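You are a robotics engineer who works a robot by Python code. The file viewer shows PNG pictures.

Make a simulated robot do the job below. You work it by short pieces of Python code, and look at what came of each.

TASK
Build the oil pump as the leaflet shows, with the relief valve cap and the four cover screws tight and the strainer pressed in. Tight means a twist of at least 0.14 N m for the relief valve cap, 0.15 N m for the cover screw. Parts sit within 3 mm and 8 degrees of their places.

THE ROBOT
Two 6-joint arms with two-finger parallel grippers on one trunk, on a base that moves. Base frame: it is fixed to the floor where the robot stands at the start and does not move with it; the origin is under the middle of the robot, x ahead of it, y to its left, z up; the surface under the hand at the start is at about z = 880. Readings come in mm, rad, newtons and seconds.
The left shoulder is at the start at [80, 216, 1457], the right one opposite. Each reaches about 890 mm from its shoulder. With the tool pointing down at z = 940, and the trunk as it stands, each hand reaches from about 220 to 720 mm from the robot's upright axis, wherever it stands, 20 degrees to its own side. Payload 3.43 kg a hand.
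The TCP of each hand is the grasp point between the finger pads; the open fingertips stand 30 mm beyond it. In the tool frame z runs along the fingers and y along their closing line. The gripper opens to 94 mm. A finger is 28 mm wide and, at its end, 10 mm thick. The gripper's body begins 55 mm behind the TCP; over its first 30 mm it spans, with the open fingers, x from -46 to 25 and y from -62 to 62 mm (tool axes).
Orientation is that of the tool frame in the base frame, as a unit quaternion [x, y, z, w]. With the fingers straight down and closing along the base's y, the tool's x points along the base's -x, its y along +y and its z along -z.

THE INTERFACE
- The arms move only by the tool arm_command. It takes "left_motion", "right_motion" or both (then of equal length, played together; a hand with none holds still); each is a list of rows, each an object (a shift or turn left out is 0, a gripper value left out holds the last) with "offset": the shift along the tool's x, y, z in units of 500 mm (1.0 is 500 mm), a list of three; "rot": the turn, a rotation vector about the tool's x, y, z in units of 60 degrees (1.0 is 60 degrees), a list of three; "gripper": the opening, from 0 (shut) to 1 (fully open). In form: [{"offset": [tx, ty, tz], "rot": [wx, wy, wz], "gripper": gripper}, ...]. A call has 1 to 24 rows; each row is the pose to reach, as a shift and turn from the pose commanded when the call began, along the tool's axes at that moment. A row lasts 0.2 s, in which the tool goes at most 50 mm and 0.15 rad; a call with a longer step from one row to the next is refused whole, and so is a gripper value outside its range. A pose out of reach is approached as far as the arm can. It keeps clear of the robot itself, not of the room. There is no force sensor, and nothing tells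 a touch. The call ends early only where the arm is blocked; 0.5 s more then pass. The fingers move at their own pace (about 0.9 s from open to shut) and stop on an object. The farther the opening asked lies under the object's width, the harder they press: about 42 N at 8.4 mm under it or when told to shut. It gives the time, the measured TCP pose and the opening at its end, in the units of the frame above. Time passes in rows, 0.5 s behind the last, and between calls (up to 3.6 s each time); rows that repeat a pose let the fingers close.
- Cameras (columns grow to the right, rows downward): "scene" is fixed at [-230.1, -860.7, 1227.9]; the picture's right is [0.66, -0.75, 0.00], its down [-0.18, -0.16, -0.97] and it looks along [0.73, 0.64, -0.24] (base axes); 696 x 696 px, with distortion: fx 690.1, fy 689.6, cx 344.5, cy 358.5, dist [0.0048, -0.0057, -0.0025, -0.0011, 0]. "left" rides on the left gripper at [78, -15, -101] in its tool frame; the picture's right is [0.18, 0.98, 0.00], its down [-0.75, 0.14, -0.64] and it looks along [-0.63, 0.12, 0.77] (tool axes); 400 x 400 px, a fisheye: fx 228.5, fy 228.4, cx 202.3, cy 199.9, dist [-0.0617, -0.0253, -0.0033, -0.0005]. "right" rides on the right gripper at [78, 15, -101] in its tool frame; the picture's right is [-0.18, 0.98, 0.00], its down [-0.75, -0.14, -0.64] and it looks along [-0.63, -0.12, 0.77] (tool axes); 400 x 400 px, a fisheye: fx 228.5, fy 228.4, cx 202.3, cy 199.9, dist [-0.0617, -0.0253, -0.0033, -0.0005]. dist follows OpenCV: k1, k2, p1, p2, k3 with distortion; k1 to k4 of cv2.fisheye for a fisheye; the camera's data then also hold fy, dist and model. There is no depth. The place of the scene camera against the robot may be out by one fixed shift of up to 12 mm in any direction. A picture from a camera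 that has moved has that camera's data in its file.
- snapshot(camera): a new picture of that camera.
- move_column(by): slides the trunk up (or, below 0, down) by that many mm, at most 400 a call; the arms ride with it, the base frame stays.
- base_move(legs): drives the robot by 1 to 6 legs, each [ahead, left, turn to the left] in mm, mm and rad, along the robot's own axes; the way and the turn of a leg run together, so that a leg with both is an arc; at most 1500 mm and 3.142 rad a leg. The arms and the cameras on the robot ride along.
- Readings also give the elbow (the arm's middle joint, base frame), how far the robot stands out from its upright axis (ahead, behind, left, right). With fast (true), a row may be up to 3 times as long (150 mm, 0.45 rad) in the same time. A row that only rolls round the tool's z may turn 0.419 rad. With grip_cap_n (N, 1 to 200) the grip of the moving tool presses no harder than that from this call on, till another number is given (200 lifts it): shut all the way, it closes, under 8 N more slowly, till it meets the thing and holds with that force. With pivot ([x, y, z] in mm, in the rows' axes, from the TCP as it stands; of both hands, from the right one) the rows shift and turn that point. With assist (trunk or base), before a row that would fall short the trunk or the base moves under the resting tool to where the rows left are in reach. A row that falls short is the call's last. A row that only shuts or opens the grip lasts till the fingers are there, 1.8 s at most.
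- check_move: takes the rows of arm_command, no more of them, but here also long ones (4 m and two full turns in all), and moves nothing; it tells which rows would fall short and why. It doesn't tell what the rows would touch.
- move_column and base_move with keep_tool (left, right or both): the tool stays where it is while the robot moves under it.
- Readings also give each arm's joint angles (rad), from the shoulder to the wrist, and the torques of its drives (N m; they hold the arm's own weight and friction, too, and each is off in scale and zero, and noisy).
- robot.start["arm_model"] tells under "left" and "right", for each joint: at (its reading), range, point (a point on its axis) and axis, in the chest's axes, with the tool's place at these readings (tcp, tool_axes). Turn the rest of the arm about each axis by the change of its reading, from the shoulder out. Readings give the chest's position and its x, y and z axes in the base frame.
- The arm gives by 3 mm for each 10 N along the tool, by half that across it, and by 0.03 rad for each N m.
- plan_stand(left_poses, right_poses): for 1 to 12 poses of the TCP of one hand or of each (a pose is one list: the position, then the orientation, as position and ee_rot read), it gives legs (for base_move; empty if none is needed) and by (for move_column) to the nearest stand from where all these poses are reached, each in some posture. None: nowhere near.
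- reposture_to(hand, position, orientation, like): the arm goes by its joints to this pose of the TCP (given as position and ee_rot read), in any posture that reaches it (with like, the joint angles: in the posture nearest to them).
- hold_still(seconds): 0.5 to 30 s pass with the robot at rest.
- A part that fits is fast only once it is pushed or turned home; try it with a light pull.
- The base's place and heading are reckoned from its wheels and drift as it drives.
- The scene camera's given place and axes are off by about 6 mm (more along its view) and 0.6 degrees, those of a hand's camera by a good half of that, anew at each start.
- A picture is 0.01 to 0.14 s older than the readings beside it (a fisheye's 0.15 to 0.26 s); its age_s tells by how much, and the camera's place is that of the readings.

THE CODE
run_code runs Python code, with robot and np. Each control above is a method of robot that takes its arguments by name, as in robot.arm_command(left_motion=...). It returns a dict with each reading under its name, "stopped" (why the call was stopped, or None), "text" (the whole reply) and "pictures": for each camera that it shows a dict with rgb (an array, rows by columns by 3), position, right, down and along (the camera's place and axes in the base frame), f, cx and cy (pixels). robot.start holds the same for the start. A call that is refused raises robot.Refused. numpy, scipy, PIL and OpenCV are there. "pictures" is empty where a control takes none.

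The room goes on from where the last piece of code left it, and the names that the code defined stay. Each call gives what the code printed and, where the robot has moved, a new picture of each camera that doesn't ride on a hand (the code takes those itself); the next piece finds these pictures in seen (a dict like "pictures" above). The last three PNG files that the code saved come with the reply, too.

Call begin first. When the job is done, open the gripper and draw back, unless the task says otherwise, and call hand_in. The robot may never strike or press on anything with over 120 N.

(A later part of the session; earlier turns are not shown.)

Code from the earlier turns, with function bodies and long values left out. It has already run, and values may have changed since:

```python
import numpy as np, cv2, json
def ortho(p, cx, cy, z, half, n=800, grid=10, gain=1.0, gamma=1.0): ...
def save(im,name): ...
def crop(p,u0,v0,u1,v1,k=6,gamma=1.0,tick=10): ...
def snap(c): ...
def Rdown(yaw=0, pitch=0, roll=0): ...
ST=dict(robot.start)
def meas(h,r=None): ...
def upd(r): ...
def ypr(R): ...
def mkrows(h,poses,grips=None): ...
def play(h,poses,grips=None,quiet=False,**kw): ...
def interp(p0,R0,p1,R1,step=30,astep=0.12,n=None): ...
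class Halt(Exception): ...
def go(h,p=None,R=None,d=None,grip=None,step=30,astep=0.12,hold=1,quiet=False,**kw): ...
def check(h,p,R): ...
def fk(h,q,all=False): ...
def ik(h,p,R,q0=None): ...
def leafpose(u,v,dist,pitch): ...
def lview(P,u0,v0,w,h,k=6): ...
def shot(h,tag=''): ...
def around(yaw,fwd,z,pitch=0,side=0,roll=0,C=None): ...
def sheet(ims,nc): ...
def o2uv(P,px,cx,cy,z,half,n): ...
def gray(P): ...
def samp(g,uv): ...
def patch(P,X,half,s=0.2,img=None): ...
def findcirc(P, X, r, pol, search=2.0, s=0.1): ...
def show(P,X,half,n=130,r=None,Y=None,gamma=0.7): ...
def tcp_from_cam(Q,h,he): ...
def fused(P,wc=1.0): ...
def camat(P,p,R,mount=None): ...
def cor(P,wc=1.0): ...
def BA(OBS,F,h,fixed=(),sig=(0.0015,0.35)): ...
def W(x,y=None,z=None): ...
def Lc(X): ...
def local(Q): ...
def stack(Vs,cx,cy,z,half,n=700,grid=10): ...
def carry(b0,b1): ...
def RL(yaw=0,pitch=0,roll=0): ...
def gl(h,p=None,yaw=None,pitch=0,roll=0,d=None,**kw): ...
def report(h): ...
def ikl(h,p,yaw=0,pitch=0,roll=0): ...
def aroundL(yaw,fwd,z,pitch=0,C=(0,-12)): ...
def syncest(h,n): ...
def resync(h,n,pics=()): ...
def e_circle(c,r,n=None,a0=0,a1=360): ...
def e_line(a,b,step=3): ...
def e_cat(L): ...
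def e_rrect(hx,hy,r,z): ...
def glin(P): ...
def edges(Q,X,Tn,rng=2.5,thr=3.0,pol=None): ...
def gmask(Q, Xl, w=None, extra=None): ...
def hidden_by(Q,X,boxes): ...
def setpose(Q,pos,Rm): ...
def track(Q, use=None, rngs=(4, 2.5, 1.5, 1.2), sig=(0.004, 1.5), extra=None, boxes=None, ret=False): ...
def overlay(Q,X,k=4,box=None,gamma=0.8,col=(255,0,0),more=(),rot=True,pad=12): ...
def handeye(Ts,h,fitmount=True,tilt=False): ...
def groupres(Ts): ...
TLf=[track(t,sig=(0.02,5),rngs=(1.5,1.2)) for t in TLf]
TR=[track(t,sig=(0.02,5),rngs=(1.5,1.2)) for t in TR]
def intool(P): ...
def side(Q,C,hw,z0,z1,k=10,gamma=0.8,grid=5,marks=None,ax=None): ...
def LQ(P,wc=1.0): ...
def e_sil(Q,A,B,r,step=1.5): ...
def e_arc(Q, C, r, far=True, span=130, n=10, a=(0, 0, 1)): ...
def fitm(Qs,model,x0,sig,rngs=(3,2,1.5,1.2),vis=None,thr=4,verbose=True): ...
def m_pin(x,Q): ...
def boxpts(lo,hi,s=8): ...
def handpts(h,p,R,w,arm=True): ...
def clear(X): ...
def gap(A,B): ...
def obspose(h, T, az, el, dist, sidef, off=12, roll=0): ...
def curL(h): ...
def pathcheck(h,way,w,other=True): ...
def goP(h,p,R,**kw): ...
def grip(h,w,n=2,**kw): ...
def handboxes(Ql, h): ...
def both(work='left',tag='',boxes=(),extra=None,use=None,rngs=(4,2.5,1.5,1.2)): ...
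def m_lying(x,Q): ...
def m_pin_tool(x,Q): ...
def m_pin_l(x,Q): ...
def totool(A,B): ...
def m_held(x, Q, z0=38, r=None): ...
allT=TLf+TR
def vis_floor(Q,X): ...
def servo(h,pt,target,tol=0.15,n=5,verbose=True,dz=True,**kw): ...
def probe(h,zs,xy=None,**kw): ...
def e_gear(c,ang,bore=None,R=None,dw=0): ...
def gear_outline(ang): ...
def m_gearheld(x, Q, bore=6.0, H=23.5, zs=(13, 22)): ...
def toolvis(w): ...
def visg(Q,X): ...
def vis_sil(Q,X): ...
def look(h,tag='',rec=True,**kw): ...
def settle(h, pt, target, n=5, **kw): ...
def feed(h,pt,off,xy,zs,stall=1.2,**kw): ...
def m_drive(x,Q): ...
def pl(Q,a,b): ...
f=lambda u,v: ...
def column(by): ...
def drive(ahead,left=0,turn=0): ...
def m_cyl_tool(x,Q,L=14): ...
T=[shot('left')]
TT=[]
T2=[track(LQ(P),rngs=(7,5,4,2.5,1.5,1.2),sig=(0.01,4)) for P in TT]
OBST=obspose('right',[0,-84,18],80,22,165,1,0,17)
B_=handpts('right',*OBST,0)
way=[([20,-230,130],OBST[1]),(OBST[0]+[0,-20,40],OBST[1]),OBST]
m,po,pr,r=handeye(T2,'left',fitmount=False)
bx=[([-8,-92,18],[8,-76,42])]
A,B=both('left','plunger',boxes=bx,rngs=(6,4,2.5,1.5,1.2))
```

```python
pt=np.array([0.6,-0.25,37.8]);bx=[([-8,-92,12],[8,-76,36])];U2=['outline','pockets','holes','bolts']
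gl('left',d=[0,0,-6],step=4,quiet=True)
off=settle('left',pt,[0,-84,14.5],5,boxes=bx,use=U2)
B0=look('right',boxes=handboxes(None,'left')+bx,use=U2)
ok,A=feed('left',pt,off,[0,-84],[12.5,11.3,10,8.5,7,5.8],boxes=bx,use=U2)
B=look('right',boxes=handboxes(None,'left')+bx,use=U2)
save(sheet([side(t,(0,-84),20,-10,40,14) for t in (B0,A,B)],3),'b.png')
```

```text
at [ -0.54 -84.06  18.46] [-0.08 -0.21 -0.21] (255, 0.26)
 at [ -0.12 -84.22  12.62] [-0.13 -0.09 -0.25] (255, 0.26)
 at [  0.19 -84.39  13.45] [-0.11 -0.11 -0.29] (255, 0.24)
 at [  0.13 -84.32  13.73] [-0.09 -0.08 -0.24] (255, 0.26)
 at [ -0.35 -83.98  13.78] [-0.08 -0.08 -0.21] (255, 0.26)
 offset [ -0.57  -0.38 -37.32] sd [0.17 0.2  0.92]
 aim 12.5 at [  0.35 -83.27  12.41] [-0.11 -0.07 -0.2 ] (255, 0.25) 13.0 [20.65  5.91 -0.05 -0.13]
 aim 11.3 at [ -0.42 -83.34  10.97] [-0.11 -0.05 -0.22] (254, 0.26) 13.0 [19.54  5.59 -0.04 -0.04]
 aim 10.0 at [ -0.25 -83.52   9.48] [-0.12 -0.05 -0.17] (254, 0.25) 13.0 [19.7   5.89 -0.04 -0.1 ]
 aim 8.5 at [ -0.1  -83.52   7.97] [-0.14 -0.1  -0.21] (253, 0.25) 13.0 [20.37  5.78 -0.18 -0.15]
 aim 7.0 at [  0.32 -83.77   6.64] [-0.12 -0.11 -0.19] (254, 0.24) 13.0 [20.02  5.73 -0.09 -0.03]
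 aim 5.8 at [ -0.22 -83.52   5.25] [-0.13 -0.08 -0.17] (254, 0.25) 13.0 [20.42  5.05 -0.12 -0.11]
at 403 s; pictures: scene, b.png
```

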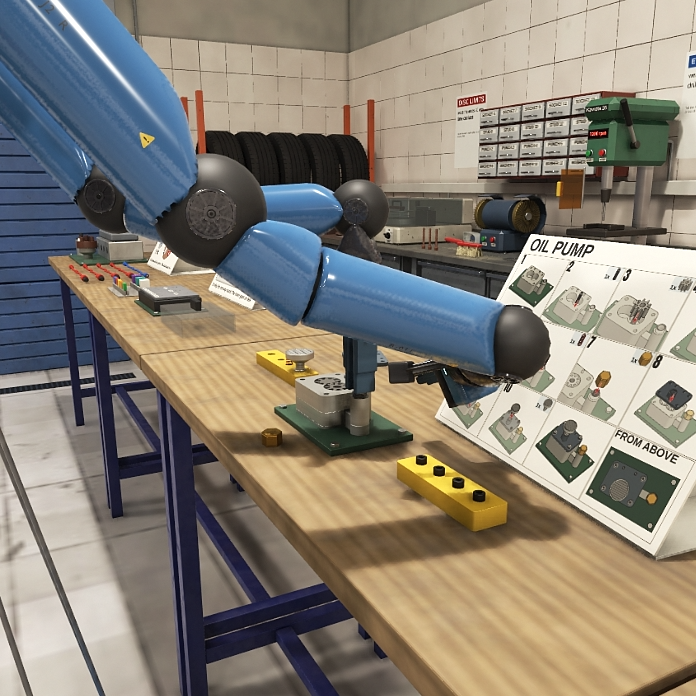

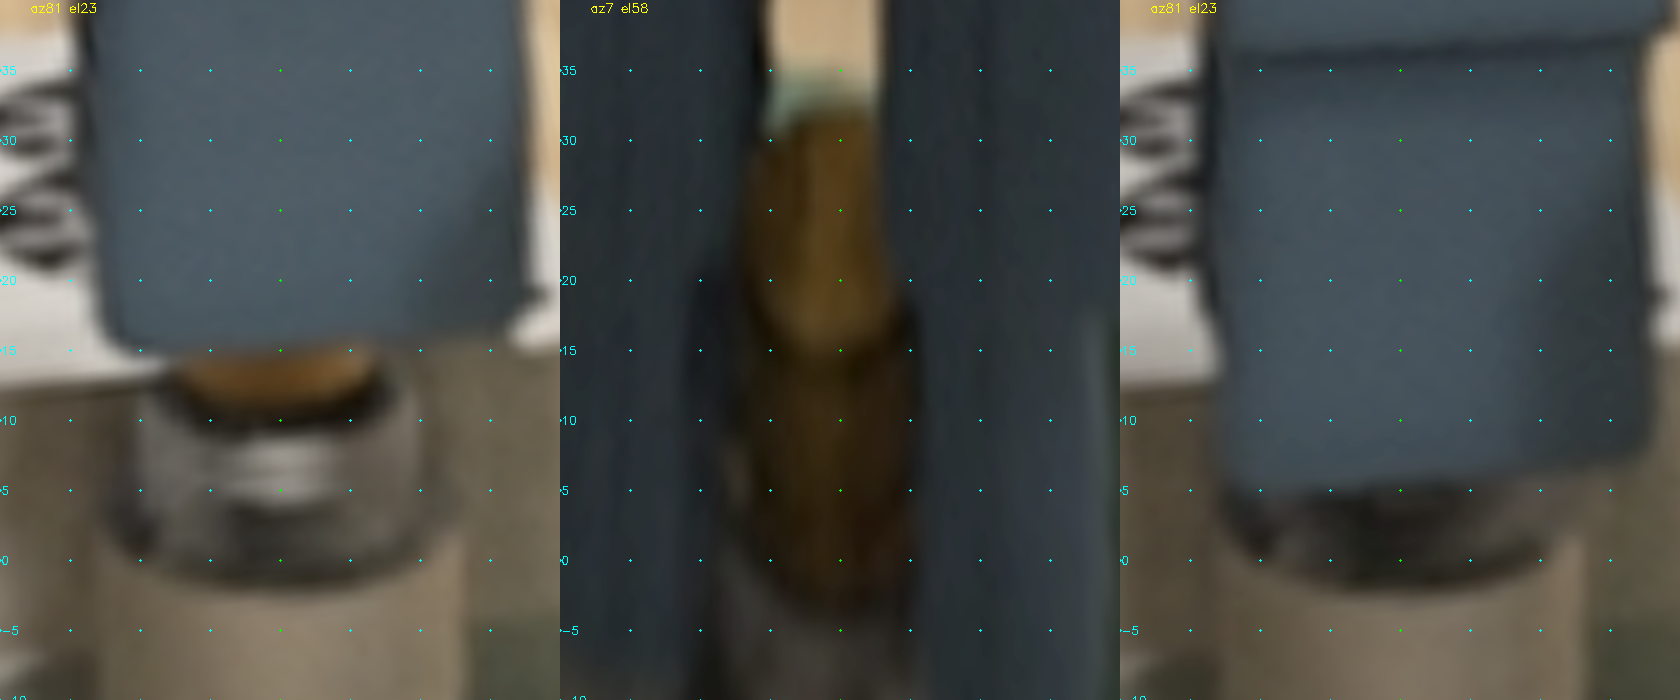

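```python
grip('left',19,3)
gl('left',d=[0,0,30],step=8,hold=2)
B=look('right',boxes=handboxes(None,'left'),use=U2)
print(gap(handpts('left',np.array([76,-72.5,75]),Rdown(0),19),handpts('right',*curL('right'),0)),clear(handpts('left',np.array([76,-72.5,75]),Rdown(0),19)))
gl('left',[72,-72.5,78],step=15,hold=2);A=look('left');print(A['position'],A['fit'])
gl('left',[55,-72.5,78],step=15,hold=2);A2=look('left');print(A2['position'],A2['fit'])
save(np.hstack([side(B,(0,-84),20,-10,30,13),ortho(A,0,-84,12,16,520,5,gamma=0.55),ortho(A2,0,-84,12,16,520,5,gamma=0.55)]),'b.png')
```

```text
left t=403.5 cmdL=[  0.57 -83.62  43.12] ypr=[ 0. -0.  0.] err=[-0.24  0.99  0.27] rerr=[-0.   -0.   -0.13] w=19.0 q=[-0.61  0.59  1.04  0.   -1.62  0.6 ] 
left t=404.8 cmdL=[  0.57 -83.62  73.12] ypr=[ 0. -0.  0.] err=[ 0.56  0.9  -0.23] rerr=[-0.   -0.   -0.13] w=19.0 q=[-0.61  0.59  1.13  0.   -1.72  0.6 ] 
24.6 {'body': 43}
left t=406.5 cmdL=[ 72.  -72.5  78. ] ypr=[ 0. -0.  0.] err=[-0.46 -0.3  -1.51] rerr=[-0.   -0.   -0.13] w=19.0 q=[-0.52  0.81  0.74  0.   -1.55  0.52] 
[ -5.31 -83.06 175.  ] (298, 0.24)
left t=407.8 cmdL=[ 55.  -72.5  78. ] ypr=[ 0. -0.  0.] err=[-0.87  1.57 -0.91] rerr=[-0.   -0.   -0.13] w=19.0 q=[-0.54  0.74  0.88  0.   -1.61  0.53] 
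[-22.64 -82.65 174.08] (301, 0.26)
at 408 s; pictures: scene, b.png
```

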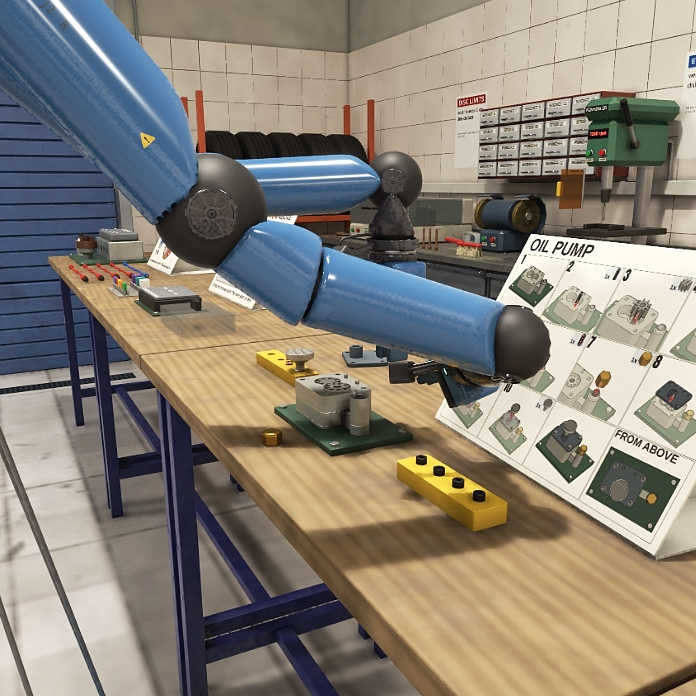

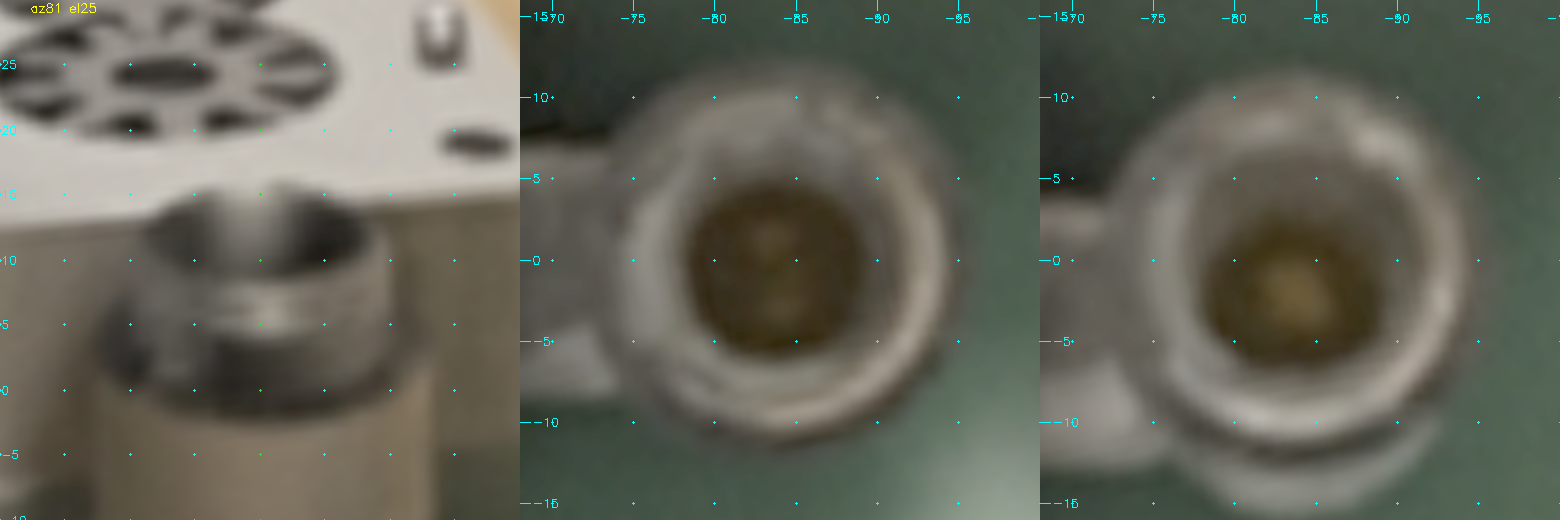

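```python
gl('left',[40,60,85],0,quiet=True);gl('left',[45,262,60],0,quiet=True)
SS=[]
for a in [([50,270,48],0,45),([38.3,262.3,40],60,0),([38.3,262.3,40],-60,0),([38.3,262.3,35],0,0)]:
    gl('left',*a,hold=2,grip=40);SS.append(shot('left','spring'))
QSS=[LQ(P) for P in SS]
save(sheet([side(q,(38.3,262.3),14,-45,0,14) for q in QSS],4),'a.png')
save(sheet([ortho(q,38.3,262.3,-15,14,392,5) for q in QSS],4),'b.png')
```

```text
left t=413.3 cmdL=[ 50. 270.  48.] ypr=[ 0. 45. -0.] err=[-0.76  0.34 -0.11] rerr=[ 0.17  0.02 -0.1 ] w=40.3 q=[ 0.11  0.01  1.7   0.1  -0.93 -0.14] 
left t=415.9 cmdL=[ 38.3 262.3  40. ] ypr=[60. -0.  0.] err=[-1.8   2.22  1.89] rerr=[0.17 0.15 0.02] w=40.3 q=[ 0.07  0.39  1.35 -0.   -1.74  0.98] 
left t=419.4 cmdL=[ 38.3 262.3  40. ] ypr=[-60.  -0.   0.] err=[-0.13 -0.44  0.79] rerr=[0.15 0.07 0.07] w=40.3 q=[ 0.07  0.39  1.35 -0.   -1.74 -1.11] 
left t=421.5 cmdL=[ 38.3 262.3  35. ] ypr=[ 0. -0.  0.] err=[-0.62  0.22 -1.51] rerr=[0.04 0.36 0.09] w=40.3 q=[ 0.07  0.39  1.33 -0.   -1.73 -0.07]
at 422 s; pictures: scene, a.png, b.png
```

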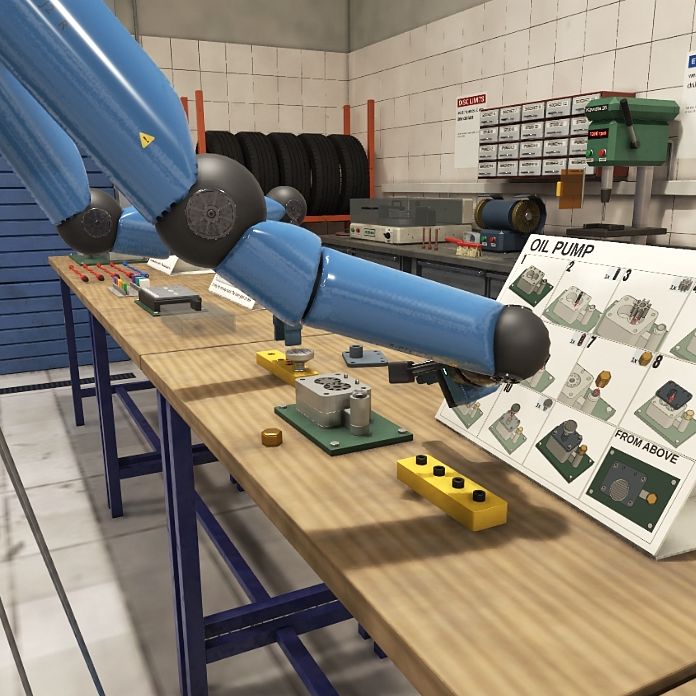

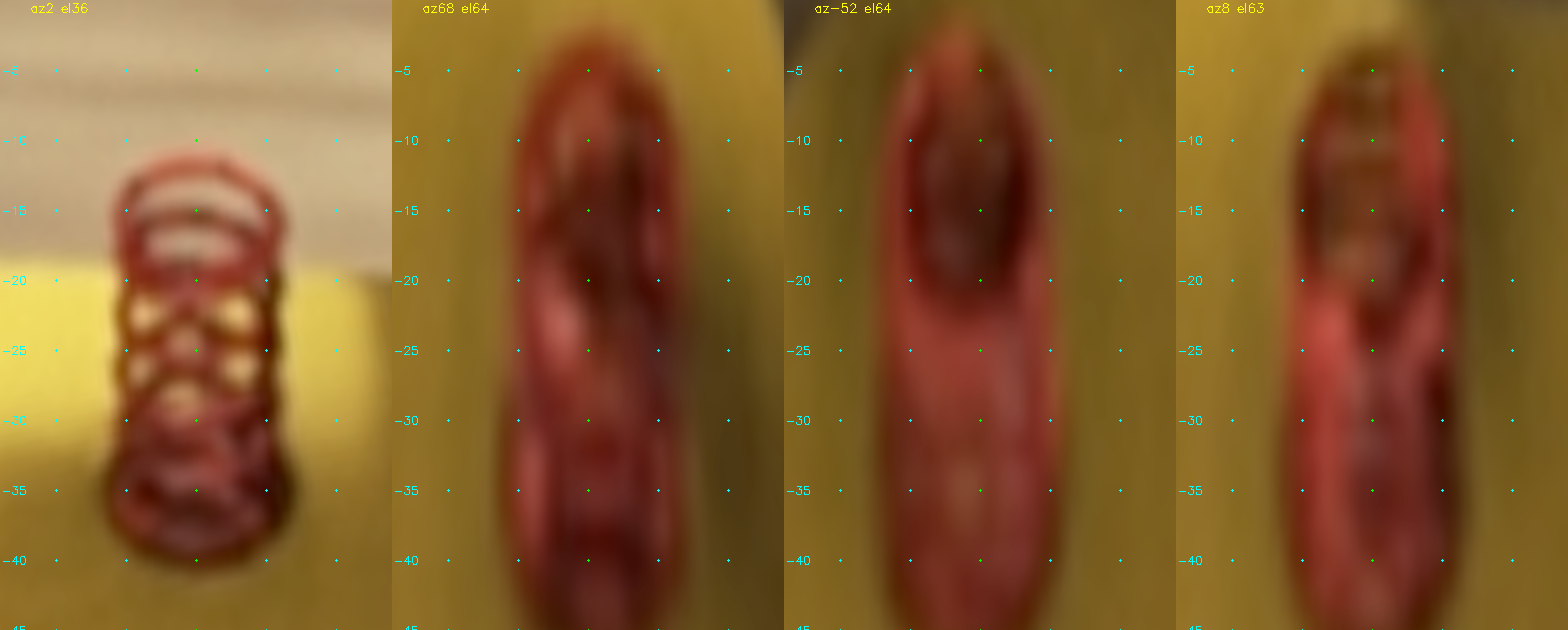

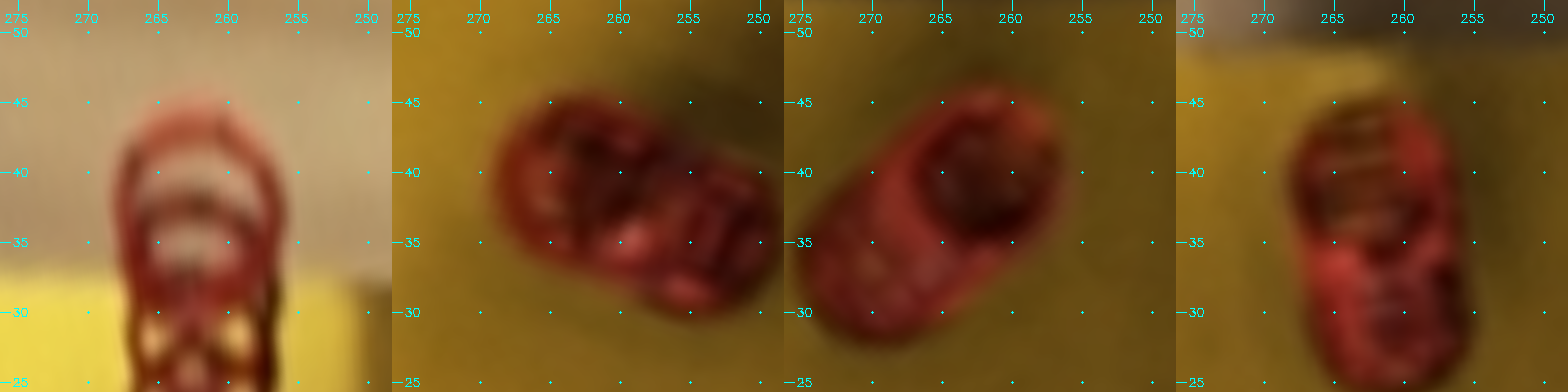

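```python
gl('left',[39.2,262.2,35],90,grip=26,hold=2,quiet=True);gl('left',[39.2,262.2,3.5],step=6,hold=2)
T=[shot('left','spring pre')]
grip('left',0,4,grip_cap_n=10);T.append(shot('left'))
gl('left',d=[0,0,8],step=3,hold=2);T.append(shot('left'))
upd(robot.hold_still(seconds=2));report('left')
assert ST['left_width']>9
gl('left',d=[0,0,28],step=4,hold=2);T.append(shot('left'))
save(sheet([crop(P,165,95,240,200,5,0.55,0)[::-1,::-1] for P in T],4),'a.png')
```

```text
left t=426.1 cmdL=[ 39.2 262.2   3.5] ypr=[90. -0.  0.] err=[-0.71  0.45 -1.31] rerr=[-0.03  0.16 -0.06] w=26.1 q=[ 0.07  0.39  1.23  0.   -1.62  1.5 ] 
left t=428.3 cmdL=[ 39.2 262.2   3.5] ypr=[90. -0.  0.] err=[-0.43  0.56 -1.01] rerr=[-0.   -0.   -0.06] w=12.1 q=[ 0.07  0.39  1.23  0.   -1.62  1.5 ] 
left t=429.4 cmdL=[ 39.2 262.2  11.5] ypr=[90. -0.  0.] err=[ 0.29  0.65 -0.11] rerr=[ 0.06  0.1  -0.06] w=12.1 q=[ 0.07  0.4   1.25  0.   -1.65  1.5 ] 
left t=431.4 cmdL=[ 39.2 262.2  11.5] ypr=[90. -0.  0.] err=[ 0.38  0.69 -0.11] rerr=[-0.03  0.16 -0.06] w=12.1 q=[ 0.07  0.4   1.25  0.   -1.65  1.5 ] 
left t=433.3 cmdL=[ 39.2 262.2  39.5] ypr=[90. -0.  0.] err=[-0.85 -1.02 -1.01] rerr=[-0.03  0.16 -0.06] w=12.1 q=[ 0.07  0.4   1.34  0.   -1.74  1.5 ]
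at 433 s; pictures: scene, a.png
```

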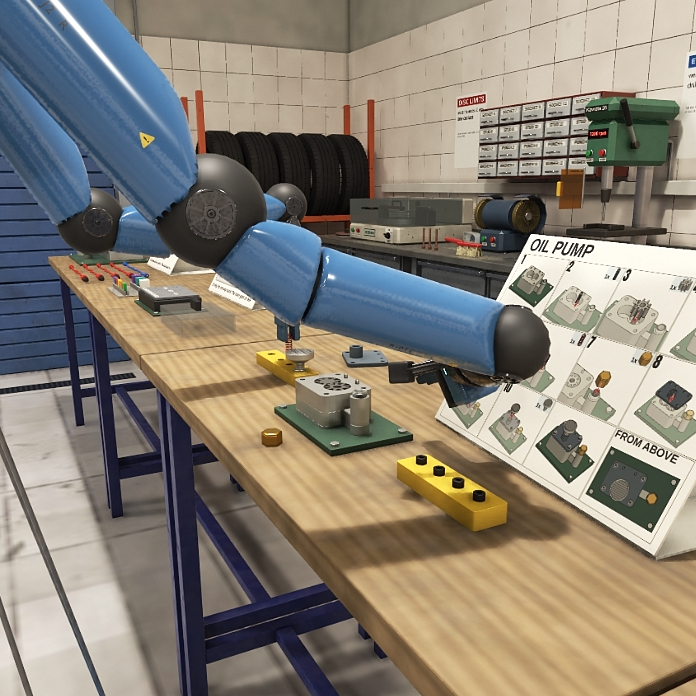

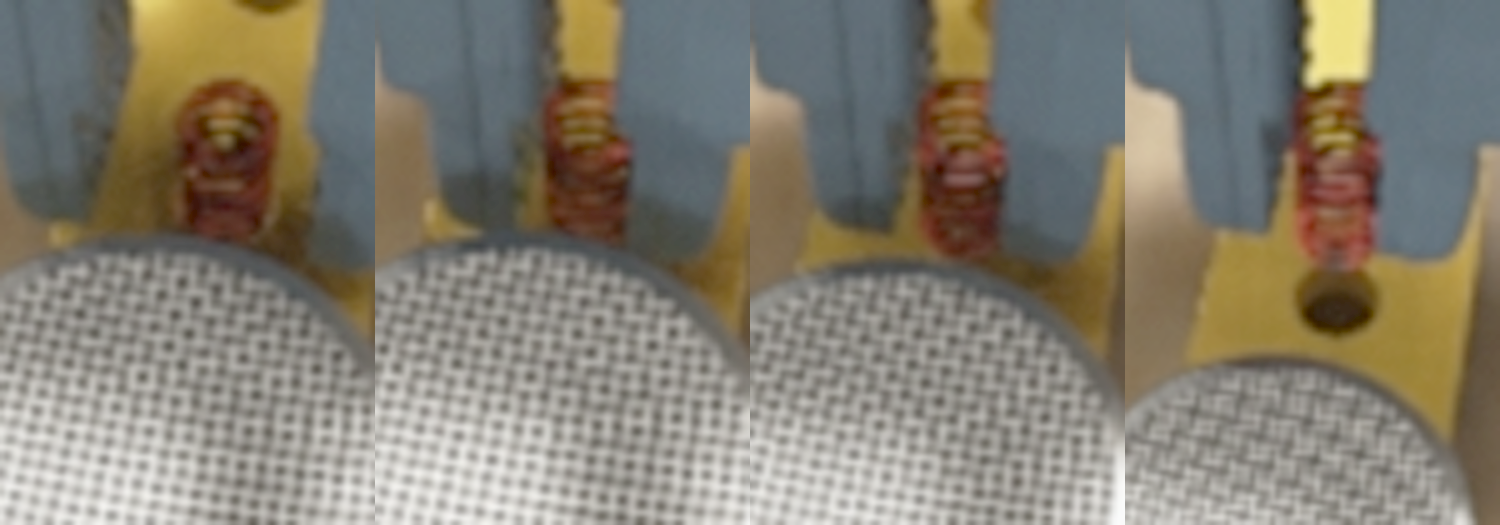

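```python
gl('left',d=[0,0,45],step=10,quiet=True);gl('left',[20,100,85],0,step=12,astep=0.08,quiet=True);gl('left',[0,-84,85],0,step=12,hold=2);gl('left',[0,-84,70],0,step=6,hold=2)
bx=[([-8,-92,18],[8,-76,55])]
A,B=both('left','spring',boxes=bx,use=U2)
save(sheet([side(t,(0,-84),22,-5,55,16) for t in (A,B)],2),'b.png')
```

```text
left t=442.7 cmdL=[ -0. -84.  85.] ypr=[ 0. -0.  0.] err=[ 0.27 -0.28 -1.91] rerr=[-0.05  0.22 -0.02] w=12.1 q=[-0.61  0.59  1.16  0.   -1.76  0.61] 
left t=444.0 cmdL=[  0. -84.  70.] ypr=[ 0. -0.  0.] err=[-0.59  0.98 -0.11] rerr=[-0.05  0.22 -0.02] w=12.1 q=[-0.61  0.58  1.13  0.   -1.71  0.61] 
work tcp [  0.5  -83.71  70.81] [ 0.04 -0.33 -0.18] (261, 0.27) vs cmd [0.5  0.29 0.81] | obs [-0.19 -2.3   0.96] (169, 0.22)
at 444 s; pictures: scene, b.png
```

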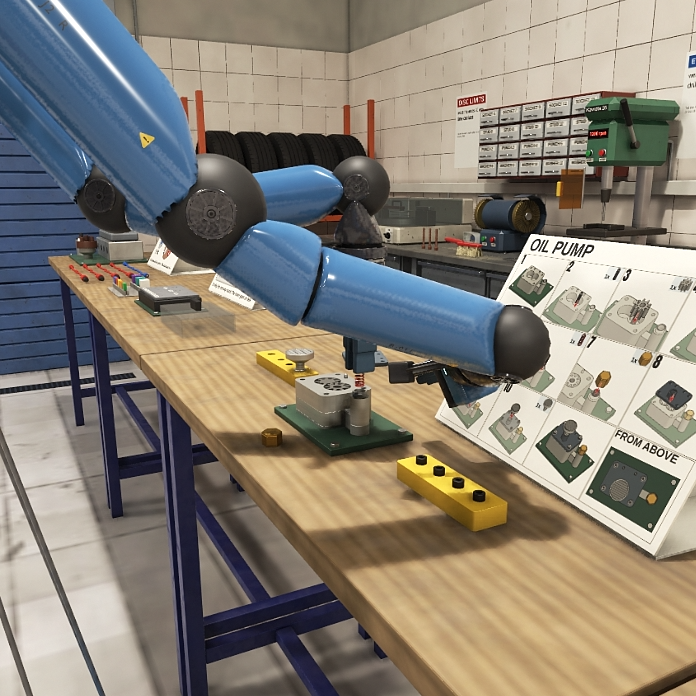

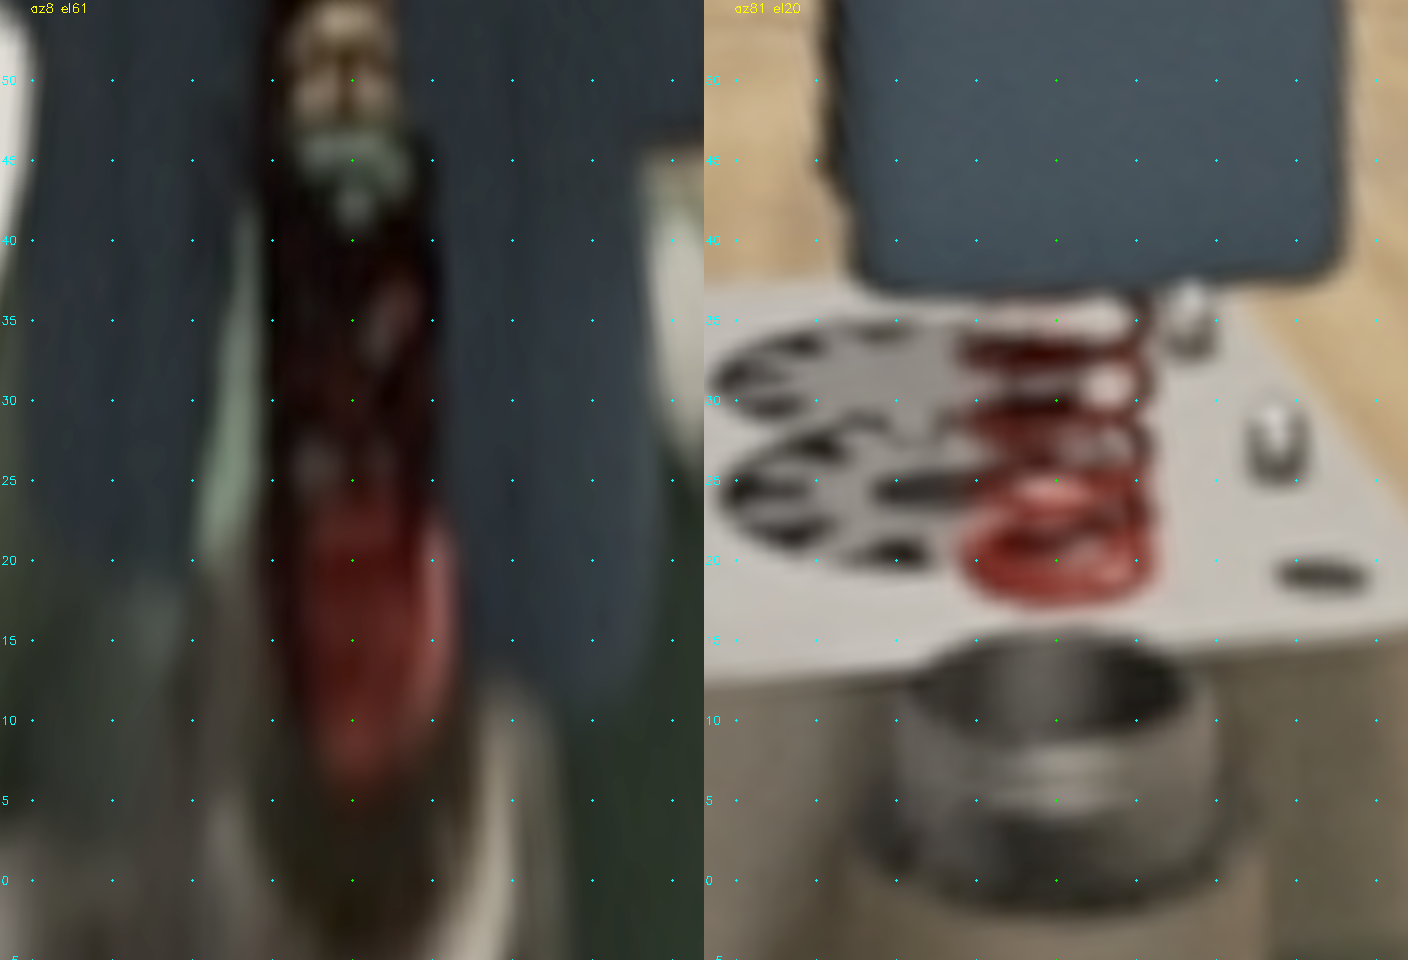

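```python
pt=np.array([0.3,-0.3,51.6])
off=A['tp']+A['tR'].apply(pt)-curL('left')[0];off[:2]=[-0.3,-0.25];print(off)
ok,A=feed('left',pt,off,[0,-84],[15,12.5,10.5,8,4,0,-4,-7.8],boxes=bx,use=U2)
assert ok
grip('left',19,3)
gl('left',d=[0,0,30],step=8,hold=2)
A,B=both('left','spring in',use=U2)
save(sheet([side(t,(0,-84),22,-5,45,16) for t in (A,B)],2),'b.png')
```

```text
[ -0.3   -0.25 -50.78]
 aim 15.0 at [  0.17 -83.14  14.87] [ 0.05 -0.36 -0.13] (259, 0.27) 12.1 [20.58  5.05  0.01 -0.03]
 aim 12.5 at [  0.91 -83.49  11.87] [ 0.1  -0.31 -0.11] (258, 0.26) 12.1 [19.59  5.46 -0.12  0.03]
 aim 10.5 at [ -0.22 -83.97   9.42] [ 0.07 -0.31 -0.09] (257, 0.26) 12.1 [20.24  5.28  0.03 -0.06]
 aim 8.0 at [  0.49 -83.81   7.96] [ 0.08 -0.33 -0.14] (257, 0.26) 12.1 [19.41  5.4  -0.01 -0.09]
 aim 4.0 at [ -0.06 -83.53   3.37] [ 0.04 -0.32 -0.09] (255, 0.25) 12.1 [19.8   5.17 -0.01 -0.03]
 aim 0.0 at [ -0.09 -83.53  -1.02] [ 0.03 -0.28 -0.1 ] (254, 0.26) 12.1 [19.22  5.2  -0.09 -0.05]
 aim -4.0 at [ -0.01 -83.54  -4.93] [ 0.05 -0.34 -0.11] (255, 0.26) 12.1 [19.53  5.37  0.03 -0.09]
 aim -7.8 at [  0.64 -83.97  -8.2 ] [ 0.06 -0.28 -0.11] (255, 0.25) 12.1 [20.15  4.91  0.01 -0.05]
left t=452.2 cmdL=[  0.3  -83.75  42.98] ypr=[ 0. -0.  0.] err=[ 1.24  0.33 -0.09] rerr=[-0.05  0.22 -0.02] w=19.2 q=[-0.61  0.59  1.03  0.   -1.63  0.6 ] 
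left t=453.6 cmdL=[  0.3  -83.75  72.98] ypr=[ 0. -0.  0.] err=[0.51 0.78 0.51] rerr=[-0.05  0.22 -0.02] w=19.2 q=[-0.61  0.59  1.13  0.   -1.72  0.6 ] 
work tcp [  0.41 -82.68  72.01] [ 0.06 -0.38 -0.12] (252, 0.27) vs cmd [ 0.11  1.07 -0.97] | obs [-0.31 -2.28  0.96] (212, 0.26)
at 454 s; pictures: scene, b.png
```

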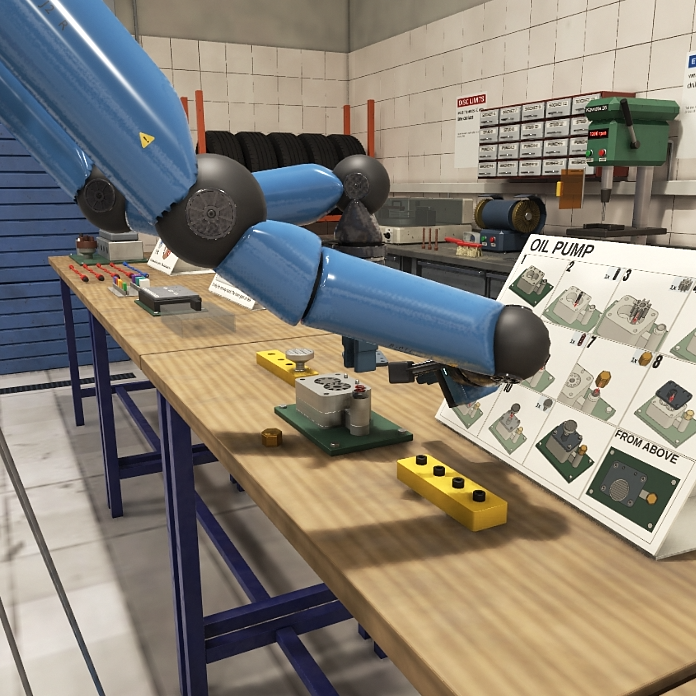

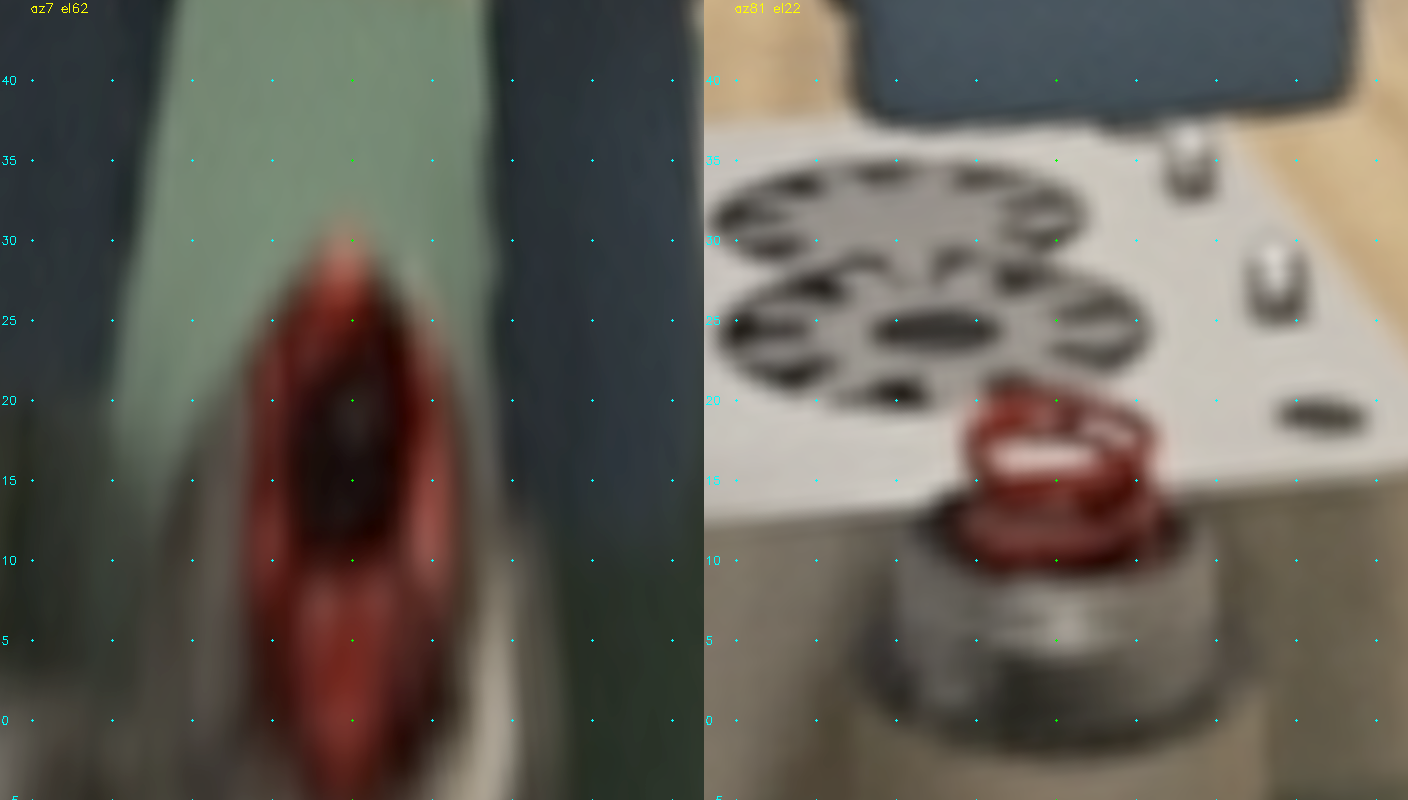

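```python
gl('left',[10,0,95],0,quiet=True);gl('left',[30,180,100],0,grip=0,quiet=True)
goP('right',[40,-190,110],OBST[1],step=20,quiet=True);gl('right',[-60,-120,70],0,grip=60,quiet=True)
SK=[]
for a in [([-105,-42,30],0,40),([-95,-42,30],0,0),([-111,-42,35],70,0),([-111,-42,35],-70,0),([-111,-42,40],-150,0)]:
    print(clear(handpts('right',np.array(a[0],float),Rdown(*a[1:]),60)),ikl('right',*a))
    gl('right',*a,hold=2);SK.append(shot('right','cap'))
resync('right',8,SK)
QK=[LQ(P) for P in SK];QKt=[track(q) for q in QK];print([(t['fit'],t['tp']-Lc(t['cp'])) for t in QKt])
save(sheet([side(q,(-111,-42),20,-70,-25,8) for q in QK]+[cv2.resize(ortho(q,-111,-42,-40,20,320,5),(320,360)) for q in QK],5),'a.png')
```

```text
{'body': 35, 'cap': 38} (array([-0.64, -0.25,  1.93, -0.44, -1.13,  0.71]), np.float64(0.0), np.float64(0.63))
right t=462.9 cmdL=[-105.  -42.   30.] ypr=[ 0. 40. -0.] err=[ 2.05 -0.29 -0.81] rerr=[-0.12 -0.11  0.06] w=59.6 q=[-0.63 -0.24  1.93 -0.44 -1.13  0.71] 
{'body': 41, 'cap': 40} (array([-0.42,  0.1 ,  1.72, -0.  , -1.82,  0.42]), np.float64(0.0), np.float64(0.19))
right t=464.5 cmdL=[-95. -42.  30.] ypr=[ 0. -0.  0.] err=[ 0.17 -0.76  0.99] rerr=[-0.34 -0.07  0.21] w=59.6 q=[-0.42  0.1   1.72 -0.01 -1.82  0.42] 
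{'body': 28, 'cap': 44} (array([-0.43,  0.07,  1.77,  0.  , -1.84, -0.78]), np.float64(0.0), np.float64(0.16))
right t=466.8 cmdL=[-111.  -42.   35.] ypr=[70. -0.  0.] err=[ 0.93 -0.91  1.09] rerr=[ 0.09 -0.24  0.22] w=59.6 q=[-0.43  0.07  1.78 -0.   -1.84 -0.79] 
{'body': 28, 'cap': 44} (array([-0.44,  0.07,  1.78,  0.  , -1.85,  1.66]), np.float64(0.0), np.float64(0.16))
right t=470.9 cmdL=[-111.  -42.   35.] ypr=[-70.  -0.   0.] err=[ 2.07 -1.3  -0.11] rerr=[-0.21  0.09  0.02] w=59.6 q=[-0.43  0.07  1.78 -0.   -1.85  1.66] 
{'body': 42} (array([-0.44,  0.07,  1.79,  0.  , -1.86,  3.06]), np.float64(0.0), np.float64(-0.05))
right t=473.6 cmdL=[-111.  -42.   40.] ypr=[-150.   -0.    0.] err=[ 1.   -3.38  0.49] rerr=[-0.   -0.    1.66] w=59.6 q=[-0.42  0.07  1.79  0.   -1.86  3.02] 
resync right 8 [-0.1   0.01  0.25] [ 0.29 -1.14  0.14] sd [0.81 1.07 0.71]
[((187, 0.26), array([-0.69,  0.18,  1.6 ])), ((12, 0.09), array([0.49, 0.09, 0.82])), ((79, 0.13), array([-0.32, -0.02,  1.5 ])), ((283, 0.24), array([ 1.03, -0.76,  1.26])), ((180, 0.25), array([ 1.67, -2.43,  1.24]))]
at 474 s; pictures: scene, a.png
```

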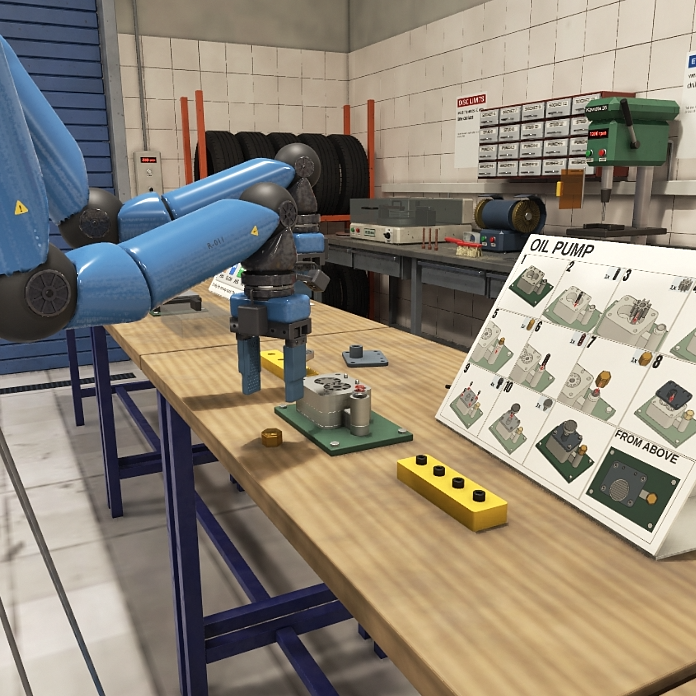

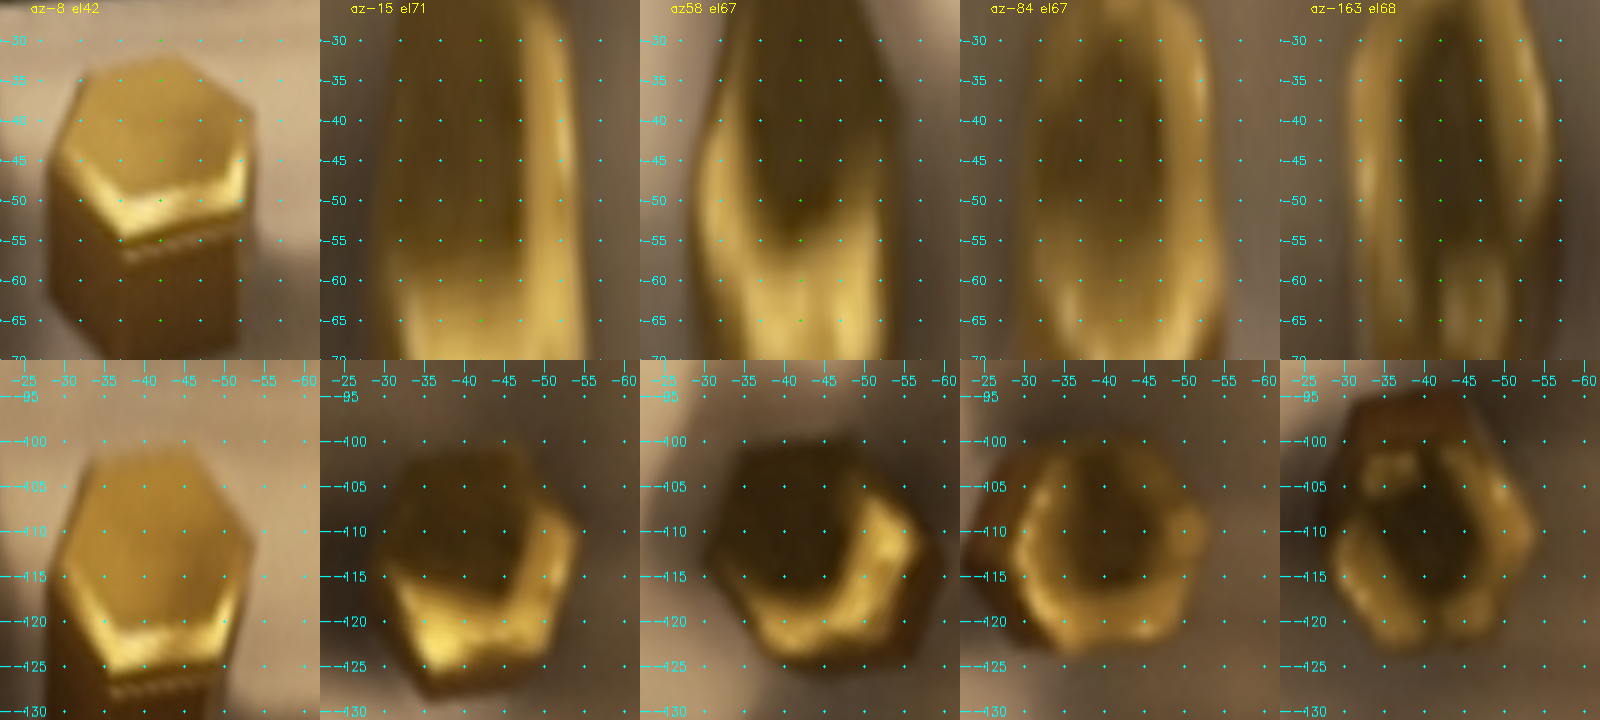

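```python
def e_hex(c,ang,af,n=4):
    L=[];s=af/np.sqrt(3)
    for k in range(6):
        a=np.radians(ang+60*k);u=np.array([np.cos(a),np.sin(a),0]);v=np.array([-u[1],u[0],0]);t=((np.arange(n)+.5)/n-.5)*s*0.8
        L.append((np.array(c)+u*af/2+t[:,None]*v,np.tile(v,(n,1))))
    return e_cat(L)
def m_capfar(x,Q):
    return e_hex(x[:3],x[3],x[4])
def vis_far(c):
    def v(Q,X):
        d=np.array(c[:2])-Q['position'][:2];d/=np.linalg.norm(d);return gmask(Q,X)&(((X[:,:2]-c[:2])@d)>2)
    return v
xc=fitm([QKt[0],QK[1],QKt[2],QKt[3],QKt[4]]+TR[12:15]+[TLf[i] for i in (4,5,6,10,11,12,13,14)],m_capfar,[-111.5,-41.3,-40.5,5,22],[2,2,2,5,1],vis=vis_far(np.array([-111.5,-41.3])),rngs=(2.5,2,1.5))
gl('right',[xc[0],xc[1],35],xc[3]+30,grip=42,hold=2);gl('right',[xc[0],xc[1],10],hold=2,step=12);gl('right',[xc[0],xc[1],-21.8],hold=2,step=8)
P=shot('right','cap pre');Qt=intool(P)
save(overlay(Qt,e_hex([0,0,19.5],90,23)[0],10,(155,110,255,200),0.6),'a.png')
```

```text
fit [-110.61  -41.63  -39.92    5.63   22.09] sd [0.07 0.07 0.15 0.94 0.18] n [11, 4, 11, 7, 10, 10, 10, 9, 10, 10, 6, 10, 10, 8, 9, 11] res 0.47
right t=474.6 cmdL=[-110.61  -41.63   35.  ] ypr=[35.63 -0.    0.  ] err=[ 1.61 -5.6   5.29] rerr=[  0.15   0.09 176.02] w=50.0 q=[-0.42  0.07  1.79  0.   -1.86  3.01] 
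right t=476.3 cmdL=[-110.61  -41.63   10.  ] ypr=[35.63 -0.    0.  ] err=[ 0.47 -5.22  5.69] rerr=[  0.15   0.09 176.02] w=44.6 q=[-0.42  0.06  1.73  0.   -1.79  3.01] 
right t=478.4 cmdL=[-110.61  -41.63  -21.8 ] ypr=[35.63 -0.    0.  ] err=[ 1.11 -4.41  5.99] rerr=[  0.24  -0.07 176.14] w=42.5 q=[-0.42  0.06  1.63  0.   -1.69  3.01]
at 478 s; pictures: scene, a.png
```

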